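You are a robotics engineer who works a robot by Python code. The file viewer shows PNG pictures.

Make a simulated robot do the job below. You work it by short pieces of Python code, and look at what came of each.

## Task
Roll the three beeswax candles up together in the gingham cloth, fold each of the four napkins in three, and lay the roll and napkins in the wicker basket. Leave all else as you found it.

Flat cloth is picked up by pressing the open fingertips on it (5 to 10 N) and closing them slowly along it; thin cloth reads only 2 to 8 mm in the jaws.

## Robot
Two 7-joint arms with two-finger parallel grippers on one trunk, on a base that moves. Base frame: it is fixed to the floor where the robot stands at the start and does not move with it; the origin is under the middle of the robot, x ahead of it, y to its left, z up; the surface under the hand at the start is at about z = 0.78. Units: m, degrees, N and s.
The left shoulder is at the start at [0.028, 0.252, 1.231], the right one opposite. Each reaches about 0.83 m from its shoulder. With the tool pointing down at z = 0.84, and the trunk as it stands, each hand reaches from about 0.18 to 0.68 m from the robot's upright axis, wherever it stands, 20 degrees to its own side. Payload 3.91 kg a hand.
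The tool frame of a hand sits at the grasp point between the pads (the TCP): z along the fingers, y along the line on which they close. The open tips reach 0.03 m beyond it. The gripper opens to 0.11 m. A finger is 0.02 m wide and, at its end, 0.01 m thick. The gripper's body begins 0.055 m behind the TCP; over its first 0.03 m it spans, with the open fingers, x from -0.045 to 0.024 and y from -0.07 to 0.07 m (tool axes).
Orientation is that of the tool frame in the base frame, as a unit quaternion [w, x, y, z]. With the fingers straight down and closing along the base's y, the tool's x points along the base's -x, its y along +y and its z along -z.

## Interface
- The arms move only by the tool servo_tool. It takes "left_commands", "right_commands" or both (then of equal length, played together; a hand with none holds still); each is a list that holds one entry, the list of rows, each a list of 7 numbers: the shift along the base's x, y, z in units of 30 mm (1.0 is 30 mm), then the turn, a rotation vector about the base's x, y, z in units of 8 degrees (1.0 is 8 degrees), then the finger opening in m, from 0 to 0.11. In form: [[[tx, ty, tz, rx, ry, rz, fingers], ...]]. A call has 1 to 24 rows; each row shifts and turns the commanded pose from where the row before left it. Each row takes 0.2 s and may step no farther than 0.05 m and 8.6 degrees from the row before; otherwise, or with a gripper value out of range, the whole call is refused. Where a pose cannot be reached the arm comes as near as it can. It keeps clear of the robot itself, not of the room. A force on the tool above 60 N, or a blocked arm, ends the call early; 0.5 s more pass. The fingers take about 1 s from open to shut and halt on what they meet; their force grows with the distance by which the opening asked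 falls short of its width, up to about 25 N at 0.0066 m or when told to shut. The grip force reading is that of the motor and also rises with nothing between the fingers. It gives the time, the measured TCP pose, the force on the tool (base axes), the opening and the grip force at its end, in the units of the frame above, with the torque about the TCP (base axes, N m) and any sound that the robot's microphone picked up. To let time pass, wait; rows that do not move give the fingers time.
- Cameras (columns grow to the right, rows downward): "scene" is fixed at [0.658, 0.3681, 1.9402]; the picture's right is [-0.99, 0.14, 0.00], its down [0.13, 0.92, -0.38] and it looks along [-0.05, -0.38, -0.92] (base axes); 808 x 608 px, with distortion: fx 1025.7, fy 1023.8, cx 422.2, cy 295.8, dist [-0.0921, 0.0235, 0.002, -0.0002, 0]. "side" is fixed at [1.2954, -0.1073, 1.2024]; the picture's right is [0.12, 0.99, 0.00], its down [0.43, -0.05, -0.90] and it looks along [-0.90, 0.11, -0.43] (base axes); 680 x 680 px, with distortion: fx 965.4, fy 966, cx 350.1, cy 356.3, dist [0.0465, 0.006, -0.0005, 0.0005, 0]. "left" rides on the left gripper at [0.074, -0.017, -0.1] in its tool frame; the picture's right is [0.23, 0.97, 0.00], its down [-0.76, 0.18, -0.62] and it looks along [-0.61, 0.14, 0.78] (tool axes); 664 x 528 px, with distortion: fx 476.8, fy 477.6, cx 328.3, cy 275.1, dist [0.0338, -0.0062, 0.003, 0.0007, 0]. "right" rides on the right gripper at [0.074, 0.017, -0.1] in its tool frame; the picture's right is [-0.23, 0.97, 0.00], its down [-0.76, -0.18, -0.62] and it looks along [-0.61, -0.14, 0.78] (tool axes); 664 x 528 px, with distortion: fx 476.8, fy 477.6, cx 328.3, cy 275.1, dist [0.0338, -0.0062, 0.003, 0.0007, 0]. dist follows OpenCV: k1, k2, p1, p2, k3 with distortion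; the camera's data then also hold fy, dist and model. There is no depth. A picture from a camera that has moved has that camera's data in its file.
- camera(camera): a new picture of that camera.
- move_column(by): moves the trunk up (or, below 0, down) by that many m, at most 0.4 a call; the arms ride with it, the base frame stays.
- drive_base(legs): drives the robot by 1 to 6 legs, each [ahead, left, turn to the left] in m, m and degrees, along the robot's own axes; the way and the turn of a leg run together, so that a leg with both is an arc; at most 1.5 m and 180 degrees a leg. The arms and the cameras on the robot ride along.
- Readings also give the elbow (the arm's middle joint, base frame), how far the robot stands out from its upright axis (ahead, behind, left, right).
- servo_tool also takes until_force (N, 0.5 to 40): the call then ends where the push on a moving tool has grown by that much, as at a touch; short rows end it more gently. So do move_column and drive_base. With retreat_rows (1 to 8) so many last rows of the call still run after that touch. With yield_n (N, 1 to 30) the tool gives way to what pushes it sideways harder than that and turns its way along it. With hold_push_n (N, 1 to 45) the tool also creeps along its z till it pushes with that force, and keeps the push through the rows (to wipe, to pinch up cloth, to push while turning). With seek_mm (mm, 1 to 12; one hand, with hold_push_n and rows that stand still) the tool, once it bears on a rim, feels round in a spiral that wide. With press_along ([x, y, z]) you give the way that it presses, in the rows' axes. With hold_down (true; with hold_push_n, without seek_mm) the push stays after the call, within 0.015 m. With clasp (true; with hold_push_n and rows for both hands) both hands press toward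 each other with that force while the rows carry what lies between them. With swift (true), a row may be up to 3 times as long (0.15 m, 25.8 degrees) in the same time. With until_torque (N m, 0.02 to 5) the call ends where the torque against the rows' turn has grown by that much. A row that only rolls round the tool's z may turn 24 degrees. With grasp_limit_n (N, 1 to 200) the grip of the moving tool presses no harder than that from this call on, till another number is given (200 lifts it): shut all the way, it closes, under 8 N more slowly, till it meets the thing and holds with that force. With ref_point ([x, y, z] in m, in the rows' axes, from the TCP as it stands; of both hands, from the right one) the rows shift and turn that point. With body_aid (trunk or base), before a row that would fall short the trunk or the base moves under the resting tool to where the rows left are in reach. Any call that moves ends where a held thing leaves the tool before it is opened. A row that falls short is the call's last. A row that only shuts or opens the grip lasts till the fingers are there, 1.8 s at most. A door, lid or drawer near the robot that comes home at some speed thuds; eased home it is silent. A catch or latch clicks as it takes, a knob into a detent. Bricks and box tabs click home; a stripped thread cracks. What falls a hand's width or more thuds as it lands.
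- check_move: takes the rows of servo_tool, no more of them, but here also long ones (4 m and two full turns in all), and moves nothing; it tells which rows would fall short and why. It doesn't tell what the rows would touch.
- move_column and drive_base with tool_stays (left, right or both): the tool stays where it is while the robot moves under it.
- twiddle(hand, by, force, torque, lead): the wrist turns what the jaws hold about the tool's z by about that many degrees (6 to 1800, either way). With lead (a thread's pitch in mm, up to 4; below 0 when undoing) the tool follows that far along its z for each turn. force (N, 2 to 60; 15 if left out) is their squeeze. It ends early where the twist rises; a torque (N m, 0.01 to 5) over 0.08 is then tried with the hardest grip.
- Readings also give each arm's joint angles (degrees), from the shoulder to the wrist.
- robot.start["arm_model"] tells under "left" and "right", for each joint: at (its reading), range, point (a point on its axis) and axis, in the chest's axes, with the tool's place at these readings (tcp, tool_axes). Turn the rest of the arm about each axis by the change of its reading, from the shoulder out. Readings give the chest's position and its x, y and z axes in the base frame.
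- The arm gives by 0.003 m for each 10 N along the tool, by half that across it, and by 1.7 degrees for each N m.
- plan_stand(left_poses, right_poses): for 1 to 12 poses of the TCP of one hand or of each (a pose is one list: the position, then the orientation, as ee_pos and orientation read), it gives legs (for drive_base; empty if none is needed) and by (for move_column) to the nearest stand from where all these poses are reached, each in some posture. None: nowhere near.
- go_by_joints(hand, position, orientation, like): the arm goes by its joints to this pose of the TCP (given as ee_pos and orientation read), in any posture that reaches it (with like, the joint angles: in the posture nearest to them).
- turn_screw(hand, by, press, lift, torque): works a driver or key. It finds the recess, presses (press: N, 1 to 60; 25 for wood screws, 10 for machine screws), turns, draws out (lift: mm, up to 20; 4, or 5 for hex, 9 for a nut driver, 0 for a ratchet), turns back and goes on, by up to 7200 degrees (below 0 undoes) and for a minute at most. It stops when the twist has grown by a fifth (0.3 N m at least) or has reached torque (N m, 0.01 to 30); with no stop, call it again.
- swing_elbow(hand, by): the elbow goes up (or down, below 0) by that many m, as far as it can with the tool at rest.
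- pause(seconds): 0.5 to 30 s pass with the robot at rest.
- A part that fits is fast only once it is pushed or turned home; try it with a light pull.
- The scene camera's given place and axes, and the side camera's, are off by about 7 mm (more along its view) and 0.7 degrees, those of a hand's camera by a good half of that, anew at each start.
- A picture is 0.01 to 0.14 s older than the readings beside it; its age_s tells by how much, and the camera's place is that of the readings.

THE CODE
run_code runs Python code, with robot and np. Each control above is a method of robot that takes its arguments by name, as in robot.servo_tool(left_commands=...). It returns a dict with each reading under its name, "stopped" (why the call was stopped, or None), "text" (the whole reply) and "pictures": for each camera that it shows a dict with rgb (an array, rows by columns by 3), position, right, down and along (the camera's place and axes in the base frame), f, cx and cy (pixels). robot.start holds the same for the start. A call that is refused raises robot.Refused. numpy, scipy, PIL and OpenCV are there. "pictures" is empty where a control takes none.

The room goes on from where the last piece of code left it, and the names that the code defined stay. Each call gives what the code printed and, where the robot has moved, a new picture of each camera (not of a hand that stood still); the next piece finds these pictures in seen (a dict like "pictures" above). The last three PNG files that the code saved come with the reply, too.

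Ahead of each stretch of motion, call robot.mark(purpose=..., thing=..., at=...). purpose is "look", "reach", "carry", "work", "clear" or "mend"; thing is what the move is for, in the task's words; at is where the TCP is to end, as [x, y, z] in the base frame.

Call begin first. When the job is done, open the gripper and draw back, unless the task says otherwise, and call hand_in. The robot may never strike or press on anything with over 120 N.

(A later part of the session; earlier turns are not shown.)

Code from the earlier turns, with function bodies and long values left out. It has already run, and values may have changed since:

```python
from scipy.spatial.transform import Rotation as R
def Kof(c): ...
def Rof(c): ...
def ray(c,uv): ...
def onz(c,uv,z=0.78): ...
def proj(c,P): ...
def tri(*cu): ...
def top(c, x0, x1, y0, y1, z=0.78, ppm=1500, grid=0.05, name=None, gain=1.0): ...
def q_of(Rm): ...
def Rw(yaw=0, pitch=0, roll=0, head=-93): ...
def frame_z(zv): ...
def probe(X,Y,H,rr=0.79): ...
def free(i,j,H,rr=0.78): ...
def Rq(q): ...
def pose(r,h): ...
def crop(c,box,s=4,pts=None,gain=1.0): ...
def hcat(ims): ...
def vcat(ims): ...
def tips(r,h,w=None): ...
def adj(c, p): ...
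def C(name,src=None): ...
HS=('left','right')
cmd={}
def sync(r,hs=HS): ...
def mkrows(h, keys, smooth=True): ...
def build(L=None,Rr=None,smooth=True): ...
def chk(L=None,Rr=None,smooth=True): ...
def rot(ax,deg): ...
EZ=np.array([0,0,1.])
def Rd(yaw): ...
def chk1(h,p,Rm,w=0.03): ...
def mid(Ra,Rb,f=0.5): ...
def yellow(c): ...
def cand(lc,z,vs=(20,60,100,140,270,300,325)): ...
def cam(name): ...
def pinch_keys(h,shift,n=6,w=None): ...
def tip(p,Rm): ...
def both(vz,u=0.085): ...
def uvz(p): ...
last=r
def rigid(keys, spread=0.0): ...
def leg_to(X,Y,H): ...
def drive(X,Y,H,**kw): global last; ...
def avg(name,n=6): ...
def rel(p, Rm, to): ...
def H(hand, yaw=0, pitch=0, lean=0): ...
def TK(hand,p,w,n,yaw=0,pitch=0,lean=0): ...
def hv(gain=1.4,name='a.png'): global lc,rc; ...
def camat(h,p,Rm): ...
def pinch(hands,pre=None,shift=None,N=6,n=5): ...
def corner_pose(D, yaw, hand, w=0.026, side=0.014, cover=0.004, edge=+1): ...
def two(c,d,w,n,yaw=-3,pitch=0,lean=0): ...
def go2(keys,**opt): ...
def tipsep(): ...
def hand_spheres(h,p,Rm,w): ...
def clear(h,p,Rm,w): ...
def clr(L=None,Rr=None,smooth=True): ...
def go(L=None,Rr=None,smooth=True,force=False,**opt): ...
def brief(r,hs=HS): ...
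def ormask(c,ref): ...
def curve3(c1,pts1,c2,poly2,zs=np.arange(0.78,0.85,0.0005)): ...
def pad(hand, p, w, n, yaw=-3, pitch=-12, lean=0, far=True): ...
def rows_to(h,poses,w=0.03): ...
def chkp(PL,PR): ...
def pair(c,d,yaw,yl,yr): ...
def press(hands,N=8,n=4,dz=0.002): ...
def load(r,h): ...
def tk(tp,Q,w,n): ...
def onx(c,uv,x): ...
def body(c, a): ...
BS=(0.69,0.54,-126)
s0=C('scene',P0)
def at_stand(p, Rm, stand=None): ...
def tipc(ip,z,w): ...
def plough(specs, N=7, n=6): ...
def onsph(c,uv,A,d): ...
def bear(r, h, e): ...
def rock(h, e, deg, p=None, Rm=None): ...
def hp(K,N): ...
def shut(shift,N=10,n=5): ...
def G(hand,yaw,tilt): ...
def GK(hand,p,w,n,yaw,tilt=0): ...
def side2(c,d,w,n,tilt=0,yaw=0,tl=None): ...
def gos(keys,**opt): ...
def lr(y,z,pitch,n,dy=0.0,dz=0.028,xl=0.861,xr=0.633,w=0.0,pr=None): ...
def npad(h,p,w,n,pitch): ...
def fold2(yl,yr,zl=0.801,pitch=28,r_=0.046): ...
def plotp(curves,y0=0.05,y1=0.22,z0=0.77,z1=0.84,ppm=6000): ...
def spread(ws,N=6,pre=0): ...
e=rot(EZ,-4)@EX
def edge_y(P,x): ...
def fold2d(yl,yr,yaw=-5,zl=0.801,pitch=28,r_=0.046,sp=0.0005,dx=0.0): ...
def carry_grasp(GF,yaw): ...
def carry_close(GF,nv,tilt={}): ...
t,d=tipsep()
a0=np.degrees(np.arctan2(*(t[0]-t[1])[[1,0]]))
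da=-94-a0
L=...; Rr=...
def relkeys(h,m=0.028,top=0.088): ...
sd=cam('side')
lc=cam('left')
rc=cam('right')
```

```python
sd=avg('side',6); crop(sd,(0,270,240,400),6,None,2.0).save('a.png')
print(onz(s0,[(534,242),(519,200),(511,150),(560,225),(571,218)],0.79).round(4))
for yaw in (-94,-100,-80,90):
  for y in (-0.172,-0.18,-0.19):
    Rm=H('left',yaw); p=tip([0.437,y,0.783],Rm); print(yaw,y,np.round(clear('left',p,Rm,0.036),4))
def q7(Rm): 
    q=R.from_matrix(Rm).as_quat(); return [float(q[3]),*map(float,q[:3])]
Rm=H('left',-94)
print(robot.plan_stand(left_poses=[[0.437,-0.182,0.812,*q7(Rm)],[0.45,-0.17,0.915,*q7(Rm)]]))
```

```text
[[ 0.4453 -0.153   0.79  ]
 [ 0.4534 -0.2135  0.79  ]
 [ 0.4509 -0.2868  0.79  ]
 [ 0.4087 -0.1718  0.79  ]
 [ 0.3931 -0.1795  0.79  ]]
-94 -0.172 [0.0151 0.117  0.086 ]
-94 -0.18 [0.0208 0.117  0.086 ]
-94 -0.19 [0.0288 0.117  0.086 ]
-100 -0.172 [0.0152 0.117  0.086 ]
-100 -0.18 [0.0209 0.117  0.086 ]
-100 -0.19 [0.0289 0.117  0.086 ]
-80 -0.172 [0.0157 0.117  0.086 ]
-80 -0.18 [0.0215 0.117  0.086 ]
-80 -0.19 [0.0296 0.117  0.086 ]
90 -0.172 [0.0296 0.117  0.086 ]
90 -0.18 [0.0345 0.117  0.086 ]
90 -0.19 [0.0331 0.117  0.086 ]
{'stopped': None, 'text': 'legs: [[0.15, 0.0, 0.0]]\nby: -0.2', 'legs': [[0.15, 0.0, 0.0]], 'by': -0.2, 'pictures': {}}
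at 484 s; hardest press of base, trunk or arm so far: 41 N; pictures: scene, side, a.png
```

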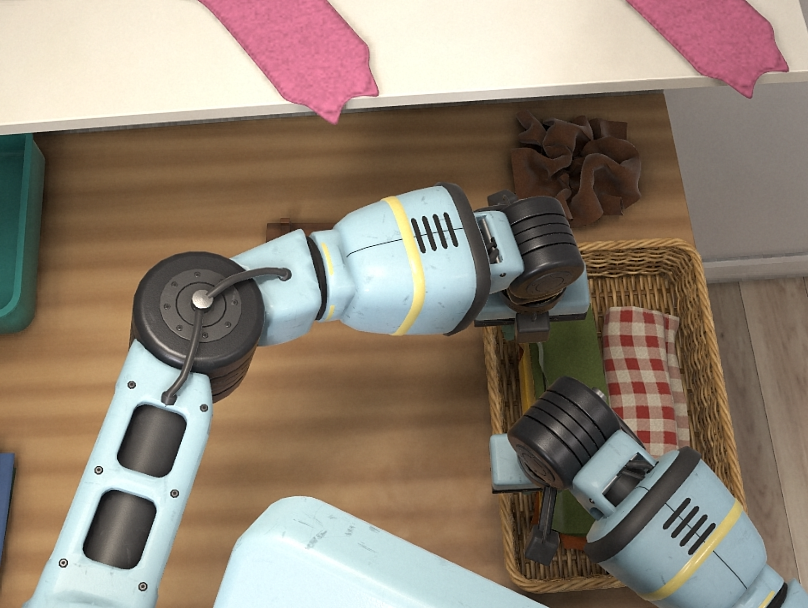

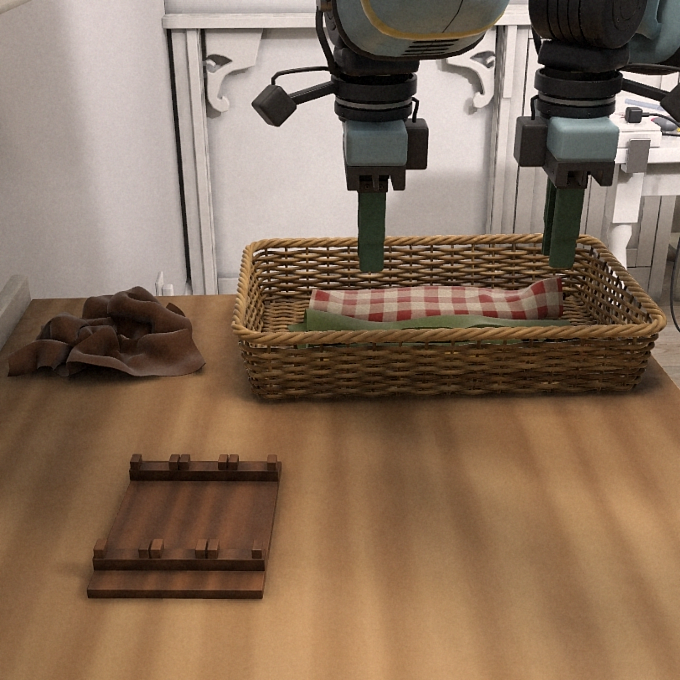

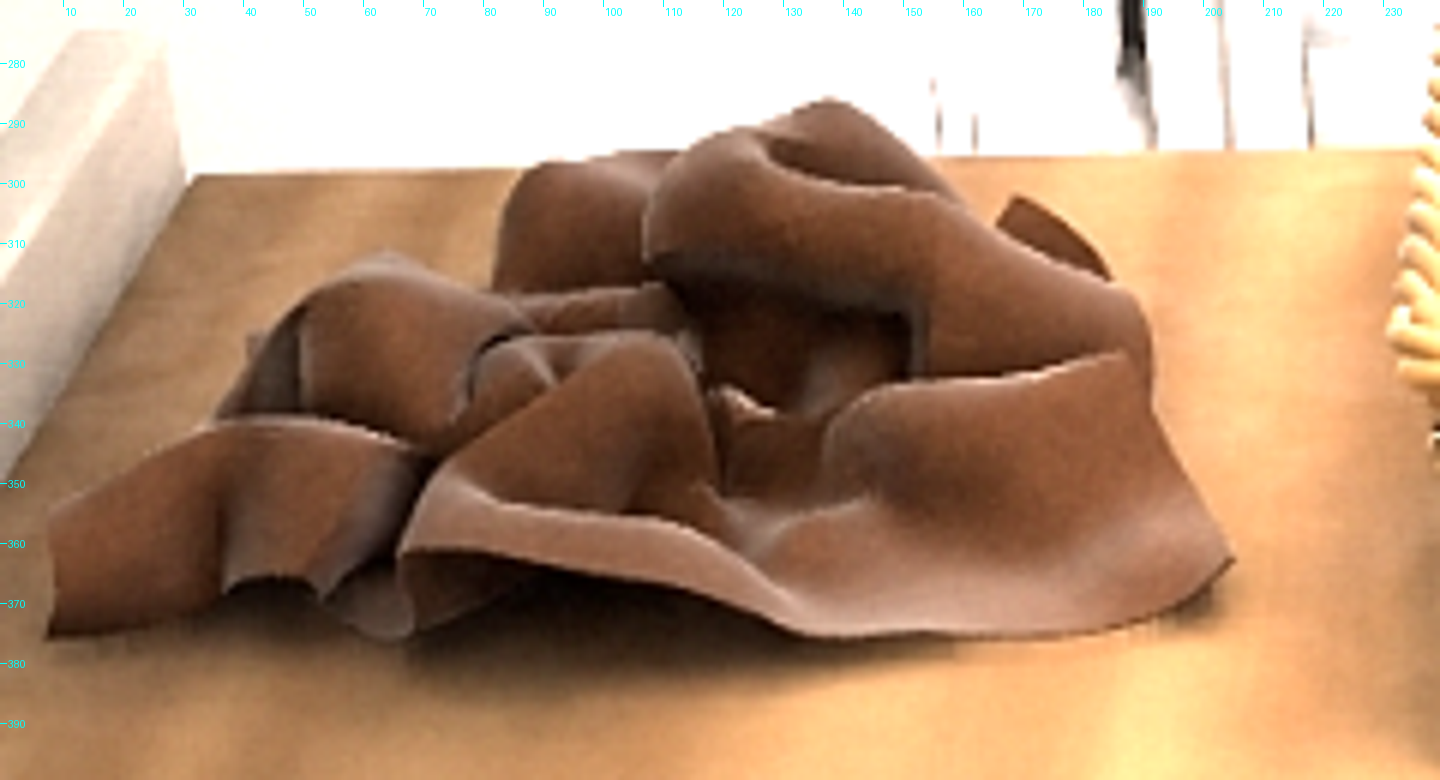

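```python
robot.mark(purpose='reach',thing='brown napkin',at=[0.425,-0.175,0.812])
B2=(0.59,0.535,-146)
r=drive(*B2,tool_stays='left')
cmd['left'][2]=cmd['right'][2]=0.02
pR,RR=at_stand([0.66,0.09,0.945],H('right',0)); print(pR,cmd['right'][0])
L=[(np.array([0.445,-0.11,0.92]),H('left',-94),0.03,4),(np.array([0.423,-0.176,0.905]),H('left',-96),0.036,3),(np.array([0.422,-0.177,0.865]),H('left',-96),0.036,2)]
Rr=[(pR,RR,0.034,9)]
chk(L,Rr); print(clr(L,Rr))
```

```text
left [0.4981, 0.005, 0.9336] w 0.0204 gf 0.1 F [-1.1, 0.2, 0.0] elb [0.79, -0.0, 1.24] q [92, 70, -109, 110, 80, -66, -87]
  right [0.298, 0.2483, 0.9332] w 0.0198 gf 0.0 F [0.1, -0.4, 0.1] elb [0.23, 0.55, 1.11] q [69, -2, -78, 78, 58, -96, 43]
  t 487.2 
  base [0.5941, 0.5348, -145.6] wall 2.4
[0.18490531 0.33834974 0.945     ] [0.298  0.2483 0.9332]
check: every row is in reach
{'left': [0.021, 0.008, 0.138], 'right': [0.036, 0.295, 0.206]}
at 487 s; hardest press of base, trunk or arm so far: 41 N; pictures: scene, right, left, side
```

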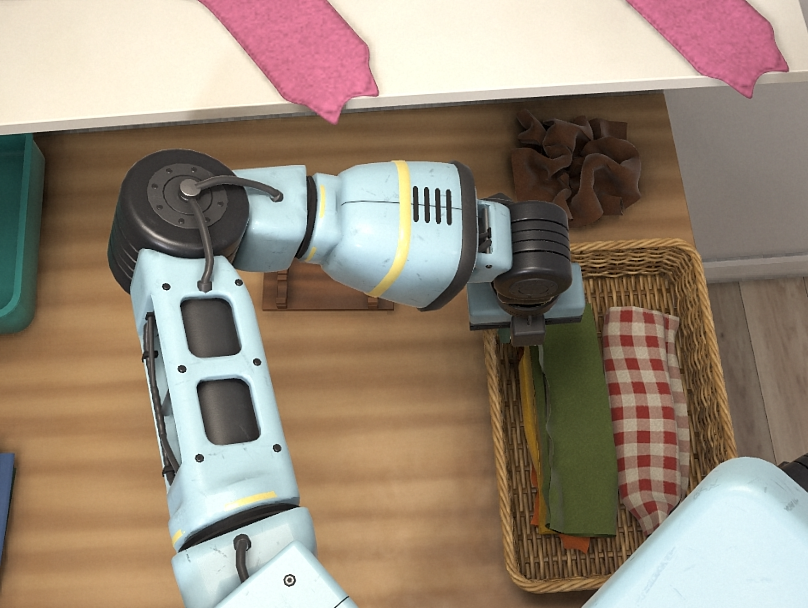

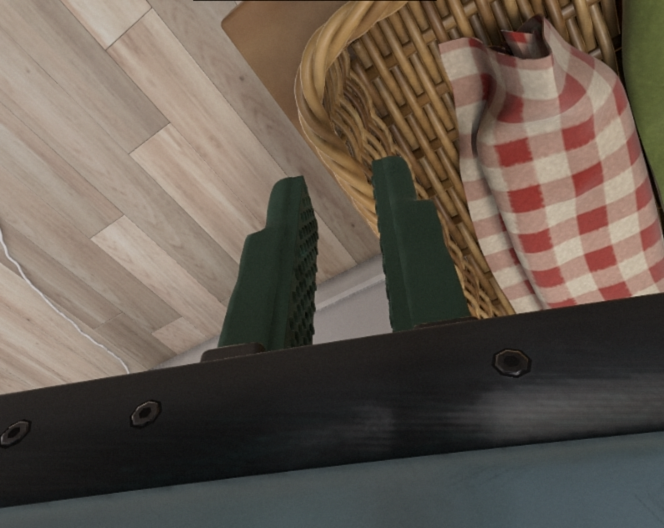

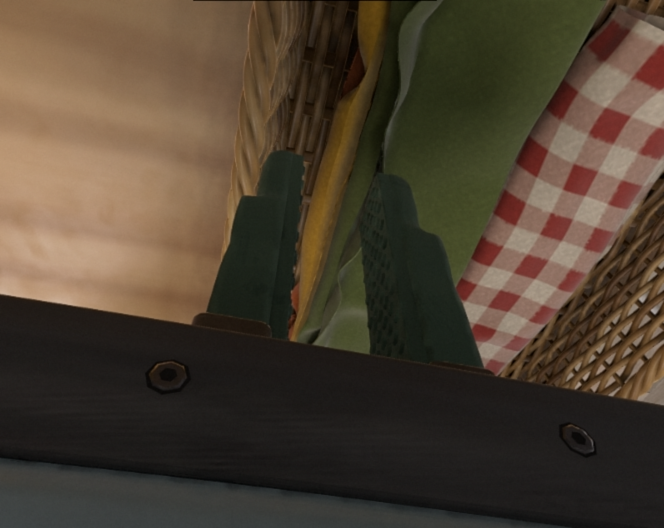

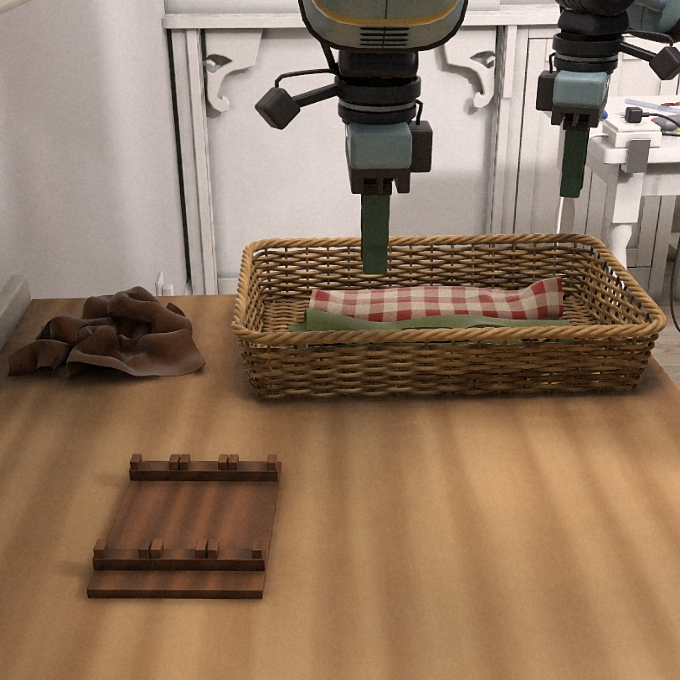

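```python
def shoulder(r):
    return np.array(r['chest position'])+np.array(r['chest axes']).T@np.array([0.02,0.252,0])
def frame(S,W):
    a=(W-S)/np.linalg.norm(W-S); up=EZ-a*a[2]; up/=np.linalg.norm(up); out=np.cross(up,a); return a,up,out
def swivel(r):
    S=shoulder(r); p,Rm=pose(r,'left'); W=p-0.19*Rm[:,2]; a,up,out=frame(S,W); d=np.array(r['left_elbow'])-S
    return np.degrees(np.arctan2(d@up,d@out))
def elbow(S,W,sw):
    D=np.linalg.norm(W-S); a,up,out=frame(S,W); x=(D*D+0.334**2-0.309**2)/2/D; h=np.sqrt(max(0.334**2-x*x,0))
    return S+a*x+h*(np.cos(np.radians(sw))*out+np.sin(np.radians(sw))*up)
def fore(W,E):
    u=(E-W)/np.linalg.norm(E-W); m=[]
    for s,rad in ((0,0.055),(0.08,0.068),(0.12,0.068),(0.16,0.064),(0.22,0.05),(0.309,0.075)):
        P=W+u*s; ys=-0.1014-0.06*(P[0]-0.251); m.append(np.hypot(max(P[1]-ys,0),max(1.18-P[2],0))-rad)
    return round(min(m),3)
S=shoulder(last); sw=swivel(last); print(S,sw)
for p in [(0.498,0.005,0.934),(0.575,-0.05,0.915),(0.585,-0.11,0.875),(0.565,-0.165,0.845),(0.50,-0.177,0.838),(0.425,-0.177,0.838),(0.425,-0.177,0.812),(0.44,-0.118,0.905)]:
    W=np.array(p)+0.19*EZ; Rm=H('left',-94)
    print(p,[fore(W,elbow(S,W,s)) for s in (sw-15,sw,sw+15,sw+30)],elbow(S,W,sw).round(2),np.round(clear('left',np.array(p),Rm,0.036),3))
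```

```text
[0.7351824 0.3284688 1.2600292] 13.455080976103261
(0.498, 0.005, 0.934) [np.float64(0.066), np.float64(0.057), np.float64(0.054), np.float64(0.057)] [ 0.78 -0.    1.24] [0.035 0.063 0.207]
(0.575, -0.05, 0.915) [np.float64(0.045), np.float64(0.034), np.float64(0.026), np.float64(0.022)] [0.85 0.02 1.23] [0.026 0.035 0.188]
(0.585, -0.11, 0.875) [np.float64(0.038), np.float64(0.023), np.float64(0.008), np.float64(-0.003)] [0.83 0.02 1.2 ] [0.027 0.055 0.148]
(0.565, -0.165, 0.845) [np.float64(0.042), np.float64(0.026), np.float64(0.009), np.float64(-0.005)] [0.78 0.01 1.17] [0.046 0.085 0.118]
(0.5, -0.177, 0.838) [np.float64(0.043), np.float64(0.029), np.float64(0.016), np.float64(0.006)] [0.71 0.01 1.16] [0.037 0.092 0.111]
(0.425, -0.177, 0.838) [np.float64(0.044), np.float64(0.04), np.float64(0.035), np.float64(0.031)] [0.61 0.04 1.15] [0.039 0.092 0.111]
(0.425, -0.177, 0.812) [np.float64(0.066), np.float64(0.066), np.float64(0.066), np.float64(0.066)] [0.57 0.07 1.13] [0.019 0.118 0.085]
(0.44, -0.118, 0.905) [np.float64(0.005), np.float64(-0.006), np.float64(-0.015), np.float64(-0.02)] [0.7  0.   1.21] [0.007 0.025 0.178]
at 487 s; hardest press of base, trunk or arm so far: 41 N; pictures: none, as the robot has not moved
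```

```python
def fclr(r):
    p,Rm=pose(r,'left'); return fore(p-0.19*Rm[:,2],np.array(r['left_elbow'])),round(swivel(r))
print(H('left',-94,0,-15)[:,2])
L=[(np.array([0.565,-0.025,0.92]),H('left',-94,0,-6),0.028,3),(np.array([0.588,-0.10,0.865]),H('left',-94,0,-15),0.036,3)]
Rr=[(pR,RR,0.034,8)]
chk(L,Rr); print(clr(L,Rr))
r=go(L,Rr); print(fclr(r))
S=shoulder(r); sw=swivel(r)
for p,ln in [((0.565,-0.165,0.838),-14),((0.50,-0.180,0.835),-8),((0.425,-0.177,0.835),0)]:
    Rm=H('left',-94,0,ln); W=np.array(p)-0.19*Rm[:,2]
    print(p,[fore(W,elbow(S,W,s)) for s in (sw,sw+15,sw+30)],np.round(clear('left',np.array(p),Rm,0.036),3))
```

```text
[-0.0180543  -0.25818857 -0.96592583]
check: every row is in reach
{'left': [0.024, 0.065, 0.13], 'right': [0.036, 0.296, 0.206]}
  left [0.5874, -0.1002, 0.8653] w 0.0364 gf 0.0 F [-0.6, 0.3, -0.2] elb [0.84, 0.01, 1.23] q [83, 77, -112, 100, 61, -54, -91]
  right [0.185, 0.3388, 0.9454] w 0.0338 gf 0.1 F [0.0, -0.4, 0.0] elb [0.15, 0.64, 1.14] q [75, 20, -81, 89, 69, -91, -24]
  t 489.9 
  wall 2.0
(np.float64(0.051), 23)
(0.565, -0.165, 0.838) [np.float64(0.035), np.float64(0.019), np.float64(0.009)] [0.028 0.098 0.104]
(0.5, -0.18, 0.835) [np.float64(0.025), np.float64(0.013), np.float64(0.004)] [0.026 0.097 0.106]
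(0.425, -0.177, 0.835) [np.float64(0.039), np.float64(0.035), np.float64(0.032)] [0.036 0.095 0.108]
at 490 s; hardest press of base, trunk or arm so far: 41 N; pictures: scene, right, left, side
```

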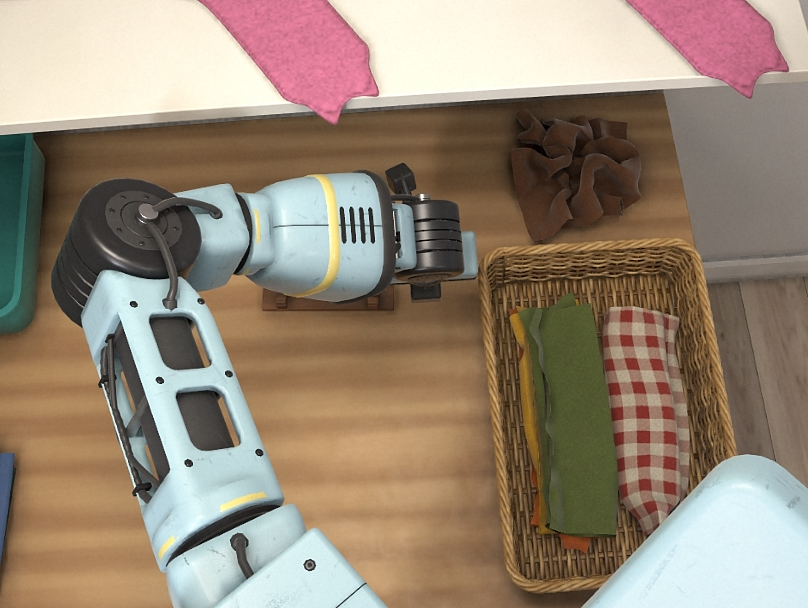

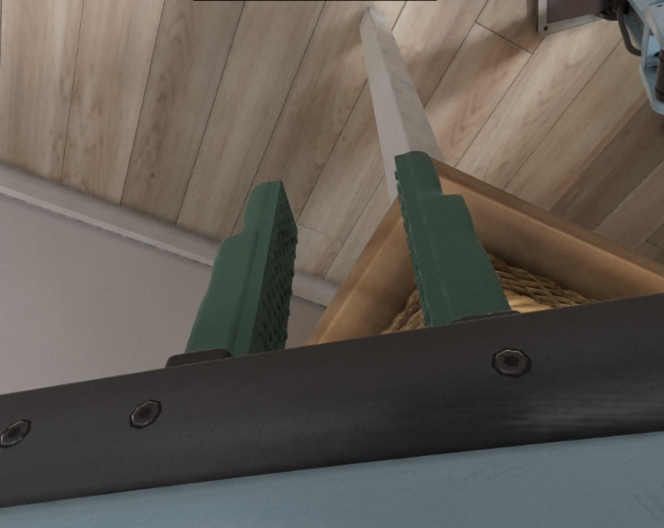

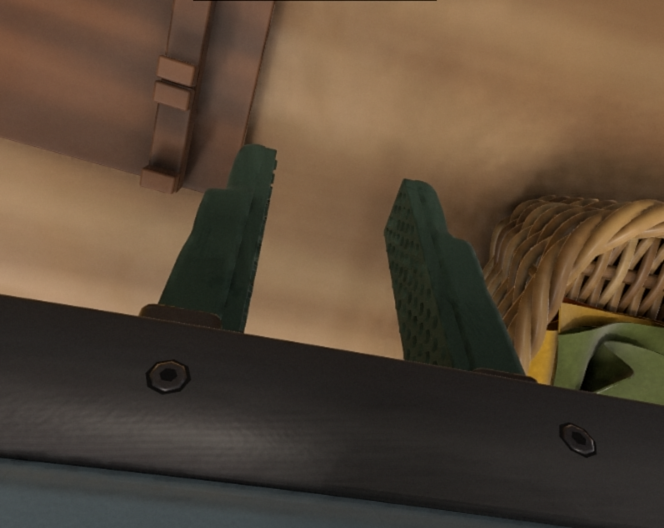

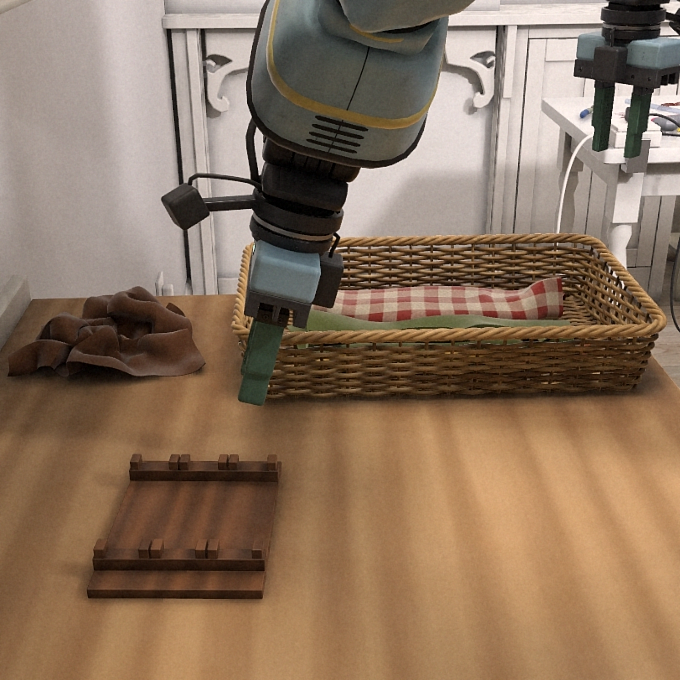

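```python
L=[(np.array([0.567,-0.162,0.835]),H('left',-94,0,-14),0.036,2),(np.array([0.50,-0.175,0.832]),H('left',-95,0,-9),0.036,2)]
print(clr(L,None))
r=go(L,None); print(fclr(r))
lc=avg('left',4); crop(lc,(200,0,664,360),2.6,None,2.6).save('a.png')
```

```text
{'left': [0.021, 0.092, 0.101]}
  left [0.499, -0.1748, 0.8323] w 0.0364 gf 0.1 F [-0.8, 0.4, -0.4] elb [0.71, 0.0, 1.19] q [80, 55, -109, 62, 88, -52, -117]
  t 491.2 
  wall 0.8
(np.float64(0.027), 25)
at 491 s; hardest press of base, trunk or arm so far: 41 N; pictures: scene, left, side, a.png
```

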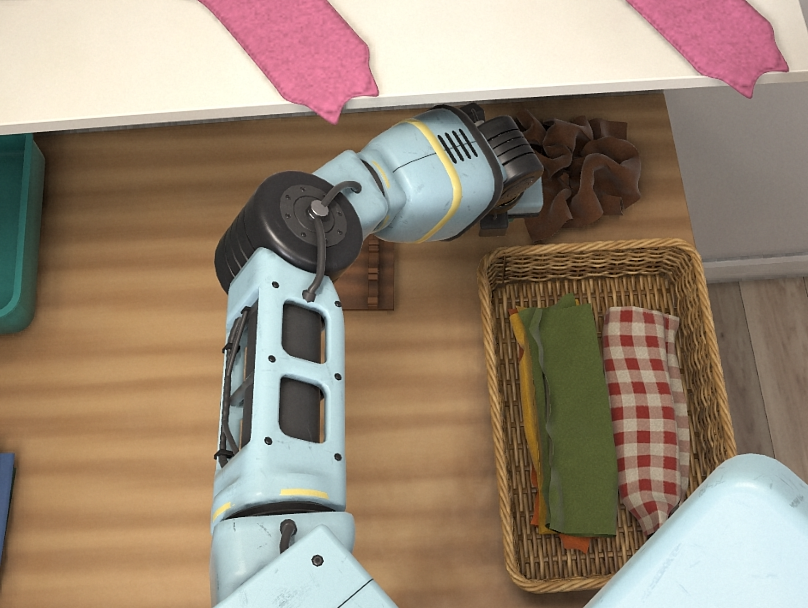

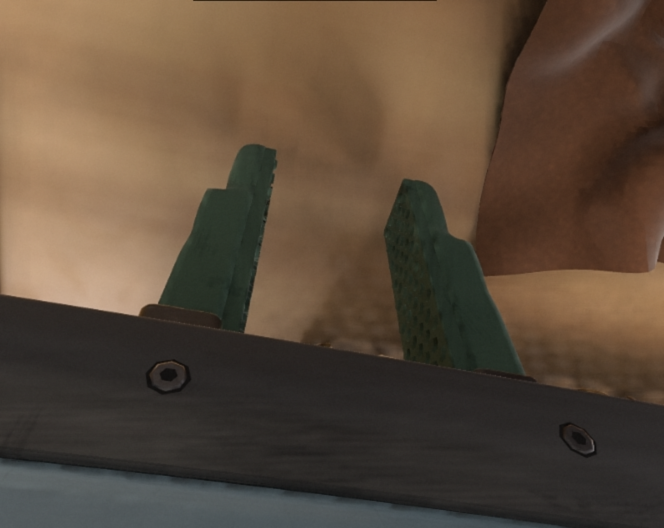

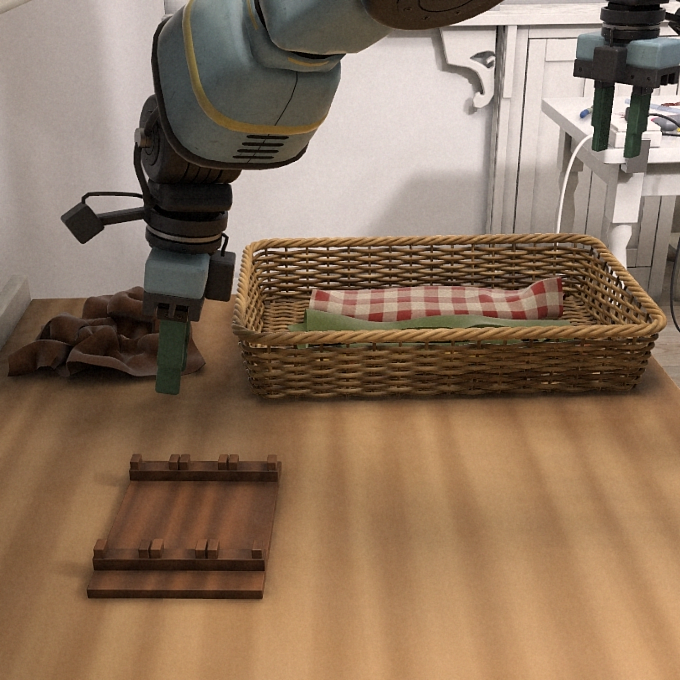

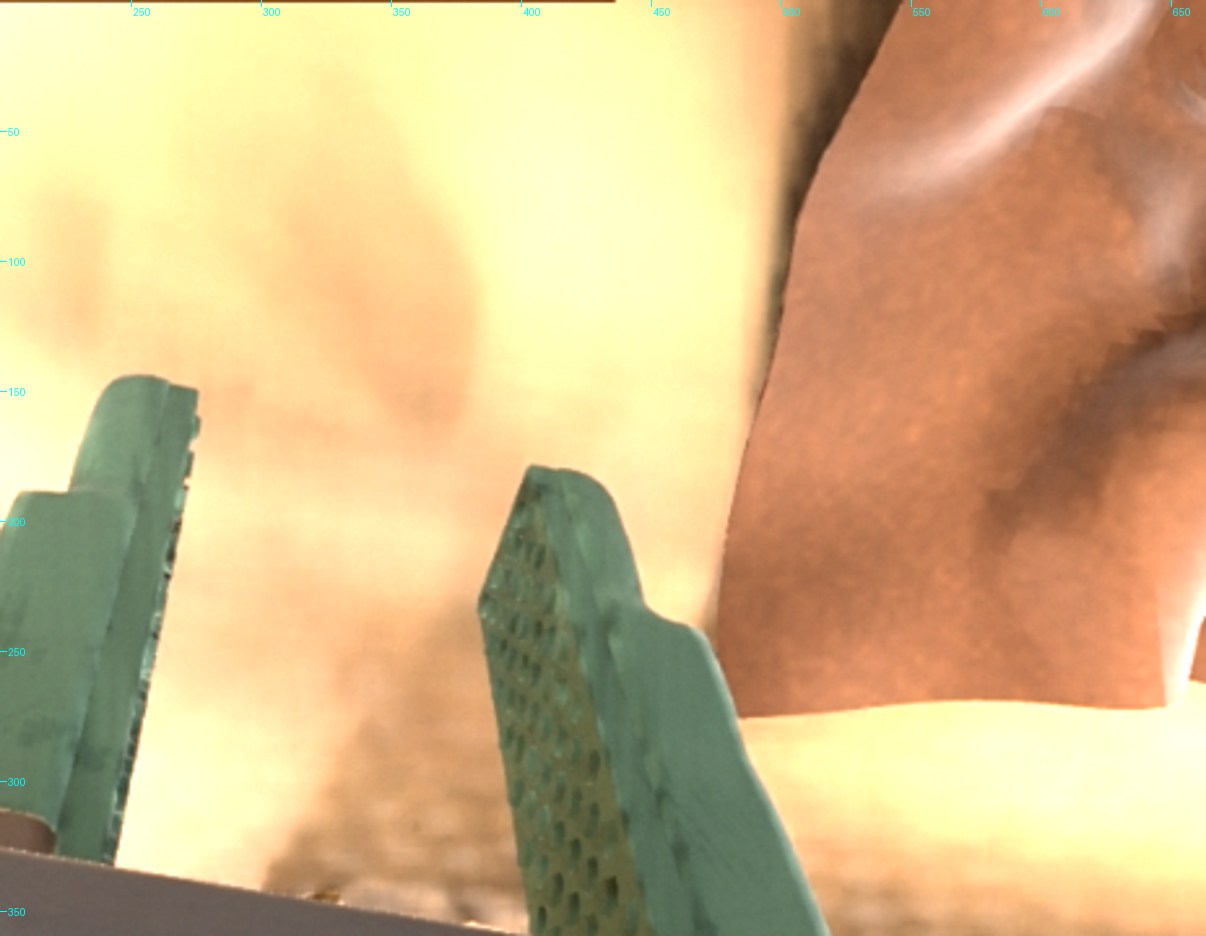

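```python
print(onz(lc,[(506,85),(493,150),(479,205),(476,235)],0.783).round(4), onz(lc,[(476,276),(560,269)],0.795).round(4), onz(lc,[(650,271)],0.812).round(4))
Rm=H('left',-99,0,0); print(clear('left',tip([0.429,-0.176,0.782],Rm),Rm,0.034))
```

```text
[[ 0.4496 -0.2142  0.783 ]
 [ 0.4472 -0.1944  0.783 ]
 [ 0.446  -0.1752  0.783 ]
 [ 0.4436 -0.1639  0.783 ]] [[ 0.4442 -0.1535  0.795 ]
 [ 0.416  -0.16    0.795 ]] [ 0.3997 -0.171   0.812 ]
(np.float64(0.017645579209185445), np.float64(0.11800000000000005), np.float64(0.08499999999999998))
at 491 s; hardest press of base, trunk or arm so far: 41 N; pictures: none, as the robot has not moved
```

```python
sync(last,['left']); cmd['left'][2]=0.036
L=[TK('left',[0.46,-0.179,0.810],0.035,2,-96,0,-4),TK('left',[0.426,-0.179,0.808],0.034,2,-96),TK('left',[0.423,-0.179,0.7845],0.034,2,-96)]
print(clr(L,None)); r=go(L,None); print(fclr(r))
r=pinch(['left'],None,{'left':[-0.009,0,0]},N=8)
lc=cam('left'); crop(lc,(150,20,550,320),2.6,None,2.6).save('a.png')
```

```text
{'left': [0.022, 0.091, 0.087]}
Traceback (most recent call last):
  File "code225", line 3, in <module>
    print(clr(L,None)); r=go(L,None); print(fclr(r))
                          ~~^^^^^^^^
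  File "code69", line 31, in go
    if 'fall short' in t and not force: raise RuntimeError(t)
                                        ^^^^^^^^^^^^^^^^^^^^^
RuntimeError: left hand would fall short: row 6 (row 6: the arm is stretched; short by 0.011 m and 0.0 degrees; the last pose is in reach with the trunk moved by -0.1 m; with body_aid the robot looks for a place from which the rows are in reach)
at 491 s; hardest press of base, trunk or arm so far: 41 N; pictures: scene, side
```

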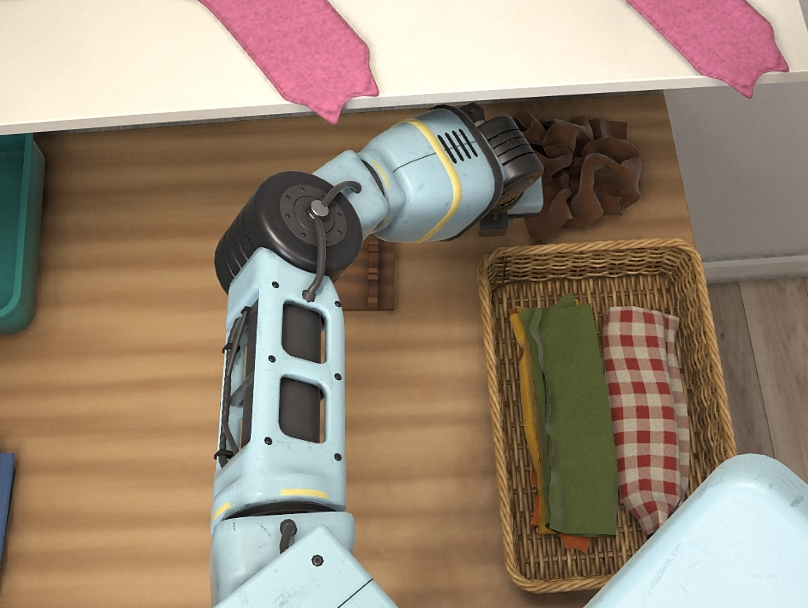

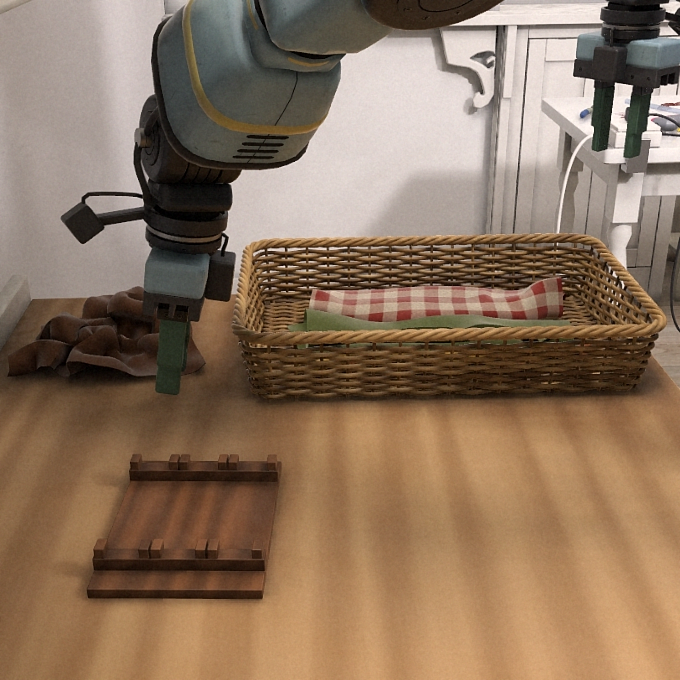

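```python
for yaw,ln,y in [(-96,-5,-0.179),(-96,-7,-0.181),(-96,-9,-0.184),(-104,-7,-0.181),(-96,-11,-0.188)]:
    Rm=H('left',yaw,0,ln); p=tip([0.420,y,0.780],Rm)
    t=chkp([(p+[0.01,0,0.03],Rm),(p,Rm)],None)
    print(yaw,ln,y,t[:110],np.round(clear('left',p,Rm,0.034),4))
```

```text
-96 -5 -0.179 every row is in reach [0.01   0.1208 0.0816]
-96 -7 -0.181 every row is in reach [0.0079 0.1216 0.0808]
-96 -9 -0.184 every row is in reach [0.0064 0.1227 0.0795]
-104 -7 -0.181 every row is in reach [0.0084 0.1216 0.0808]
-96 -11 -0.188 every row is in reach [0.0058 0.124  0.0778]
at 491 s; hardest press of base, trunk or arm so far: 41 N; pictures: scene, side
```

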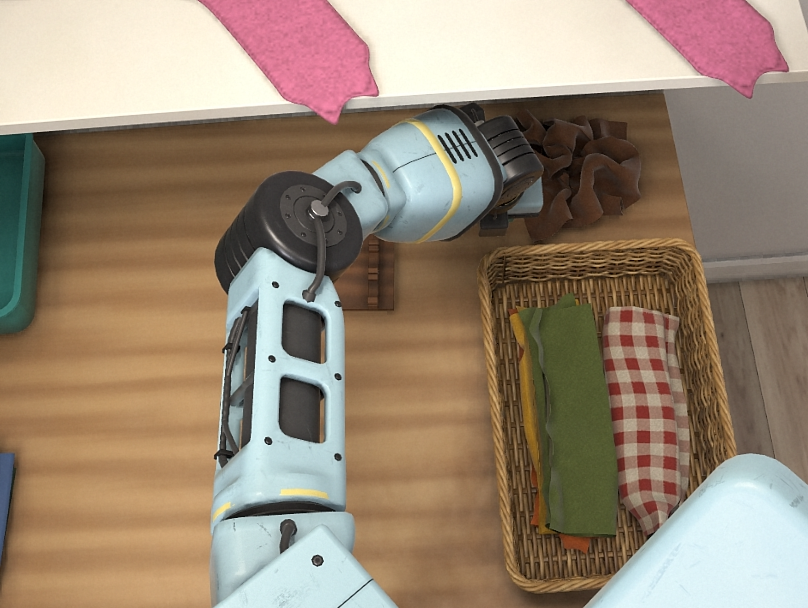

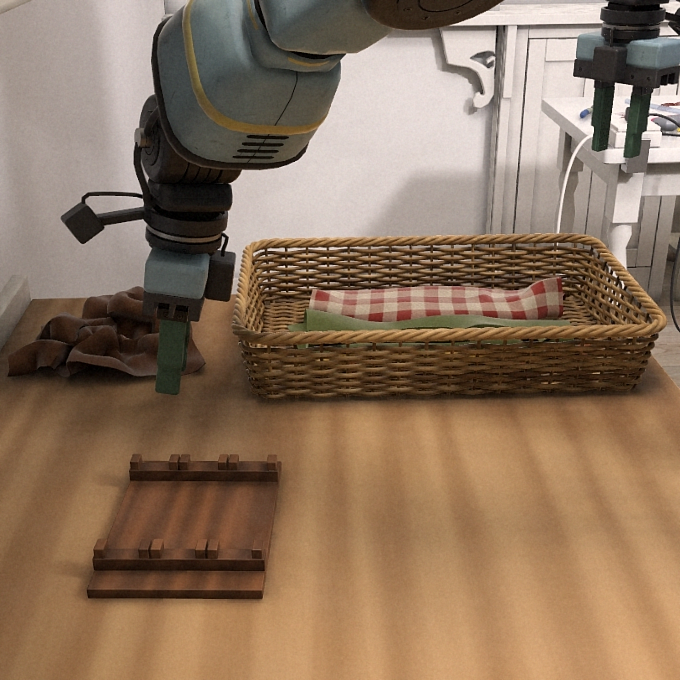

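```python
L=[TK('left',[0.46,-0.182,0.810],0.035,2,-96,0,-7),TK('left',[0.426,-0.182,0.808],0.034,2,-96,0,-6),TK('left',[0.423,-0.182,0.7855],0.034,2,-96,0,-6)]
print(clr(L,None)); r=go(L,None); print(fclr(r))
r=pinch(['left'],None,{'left':[-0.004,0,0]},N=8) if False else None
p=cmd['left'][0]-0.002*EZ; s=np.array([-0.008,0.001,0])
r=hp({'left':[(p,None,None,1),(None,None,None,3),(p+s*0.85,None,0.007,5),(p+s,None,0.0,1),(None,None,0.0,2)]},8)
lc=cam('left'); crop(lc,(150,20,550,320),2.6,None,2.6).save('a.png')
```

```text
{'left': [0.014, 0.092, 0.087]}
  left [0.4235, -0.1795, 0.8161] w 0.0334 gf 0.1 F [-0.8, 0.5, 0.0] elb [0.62, 0.04, 1.15] q [75, 36, -102, 33, 97, -58, -133]
  t 493.4 
  wall 3.0
(np.float64(0.054), 20)
  left [0.416, -0.1792, 0.8102] w 0.0018 gf 25.1 F [0.9, 0.0, 9.3] elb [0.6, 0.05, 1.14] q [74, 33, -100, 26, 98, -58, -136]
  t 496.0 
  wall 6.4
at 496 s; hardest press of base, trunk or arm so far: 41 N; pictures: scene, left, side, a.png
```

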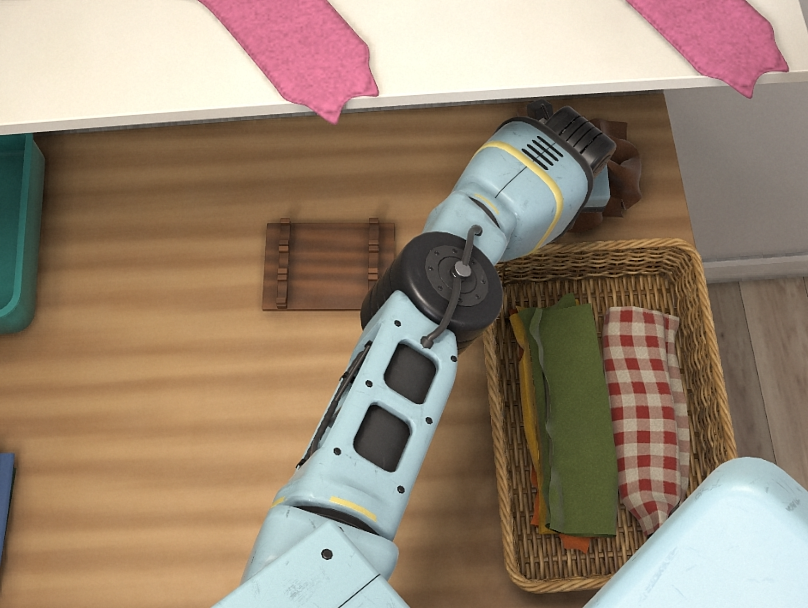

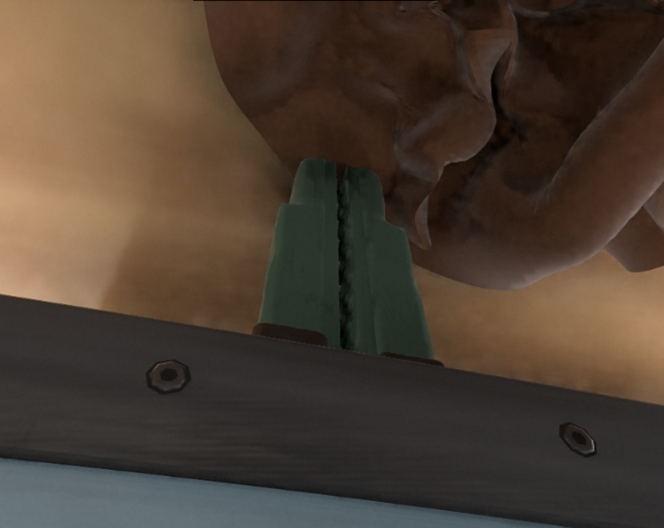

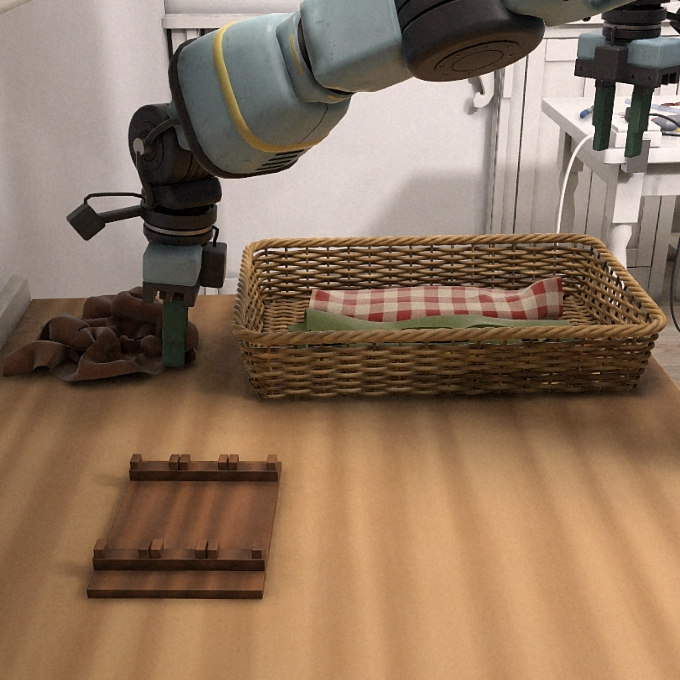

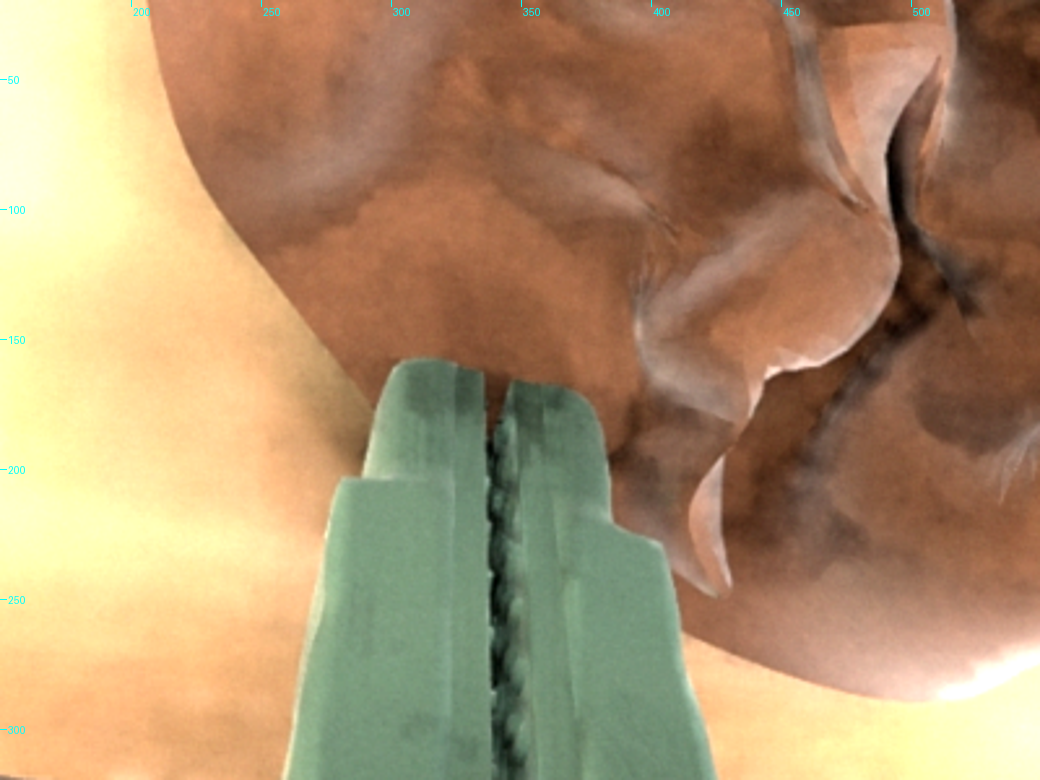

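```python
sync(last,['left']); cmd['left'][2]=0.0
L=[TK('left',[0.425,-0.183,0.798],0.0,2,-96,0,-6),TK('left',[0.51,-0.180,0.806],0.0,3,-94,0,-11),TK('left',[0.585,-0.170,0.822],0.0,3,-90,0,-22),TK('left',[0.612,-0.10,0.862],0.0,3,-80,0,-24),TK('left',[0.618,-0.03,0.915],0.0,3,-70,0,-22)]
S=shoulder(last)
rows,_=mkrows('left',L); p,Rm,w=cmd['left']
for a in rows:
    p=p+np.array(a[:3])*0.03; Rm=R.from_rotvec(np.array(a[3:6])*8,degrees=True).as_matrix()@Rm; W=p-0.19*Rm[:,2]
    print(p.round(3),[float(fore(W,elbow(S,W,s))) for s in (25,35)],np.round(clear('left',p,Rm,0.0),3))
chk(L,None)
```

```text
[ 0.419 -0.18   0.821] [0.05, 0.046] [0.019 0.11  0.092]
[ 0.425 -0.18   0.828] [0.041, 0.036] [0.024 0.103 0.099]
[ 0.445 -0.179  0.831] [0.033, 0.027] [0.024 0.101 0.102]
[ 0.478 -0.177  0.833] [0.029, 0.021] [0.022 0.1   0.103]
[ 0.51  -0.174  0.835] [0.027, 0.018] [0.022 0.098 0.104]
[ 0.539 -0.171  0.839] [0.03, 0.02] [0.029 0.097 0.104]
[ 0.566 -0.166  0.844] [0.036, 0.025] [0.031 0.096 0.106]
[ 0.585 -0.159  0.85 ] [0.044, 0.033] [0.036 0.095 0.108]
[ 0.596 -0.142  0.86 ] [0.047, 0.038] [0.046 0.09  0.117]
[ 0.605 -0.115  0.874] [0.056, 0.047] [0.06  0.088 0.131]
[ 0.61  -0.088  0.889] [0.067, 0.059] [0.07  0.092 0.145]
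[ 0.612 -0.065  0.906] [0.074, 0.068] [0.074 0.094 0.162]
[ 0.614 -0.042  0.923] [0.077, 0.07] [0.081 0.096 0.181]
[ 0.614 -0.019  0.943] [0.078, 0.072] [0.09  0.089 0.201]
check: every row is in reach
at 496 s; hardest press of base, trunk or arm so far: 41 N; pictures: scene, side
```

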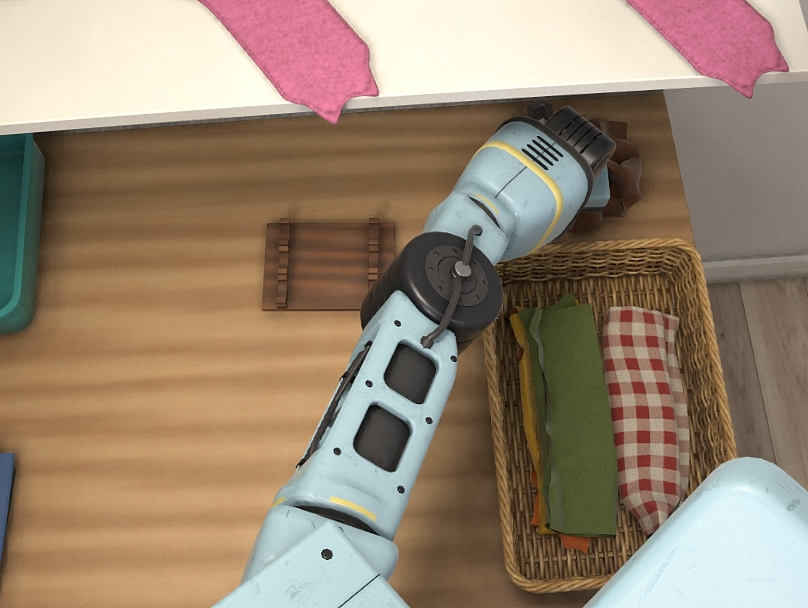

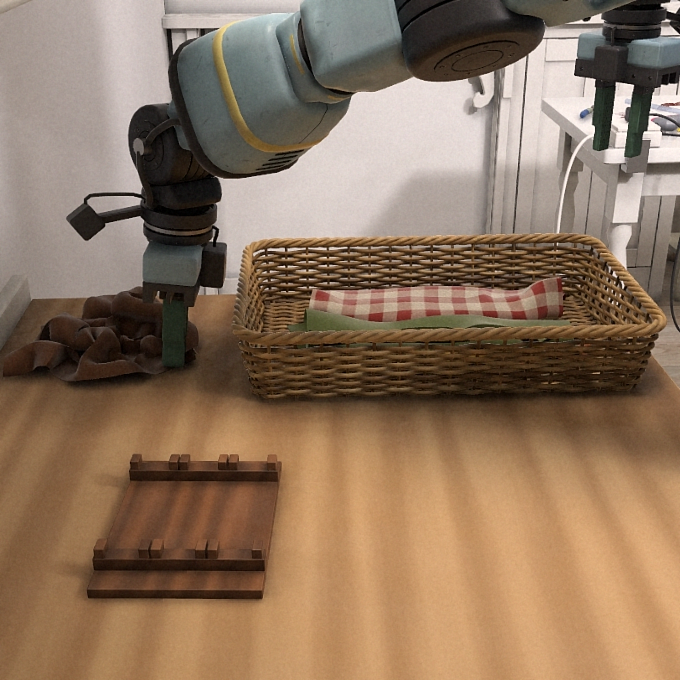

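```python
robot.mark(purpose='carry',thing='brown napkin',at=[0.614,-0.019,0.943])
r=go(L,None); print(fclr(r))
sc=avg('scene',3); sd=cam('side'); crop(sd,(0,200,450,520),2.8,None,1.6).save('a.png')
```

```text
off left [ 0.3  1.4 -3.3] 0.2
  left [0.6145, -0.018, 0.9395] w 0.0016 gf 25.3 F [-0.7, 0.2, -0.5] elb [0.87, 0.02, 1.24] q [84, 84, -105, 126, 53, -81, -54]
  t 499.4 
  wall 10.2
(np.float64(0.088), 14)
at 499 s; hardest press of base, trunk or arm so far: 41 N; pictures: scene, left, side, a.png
```

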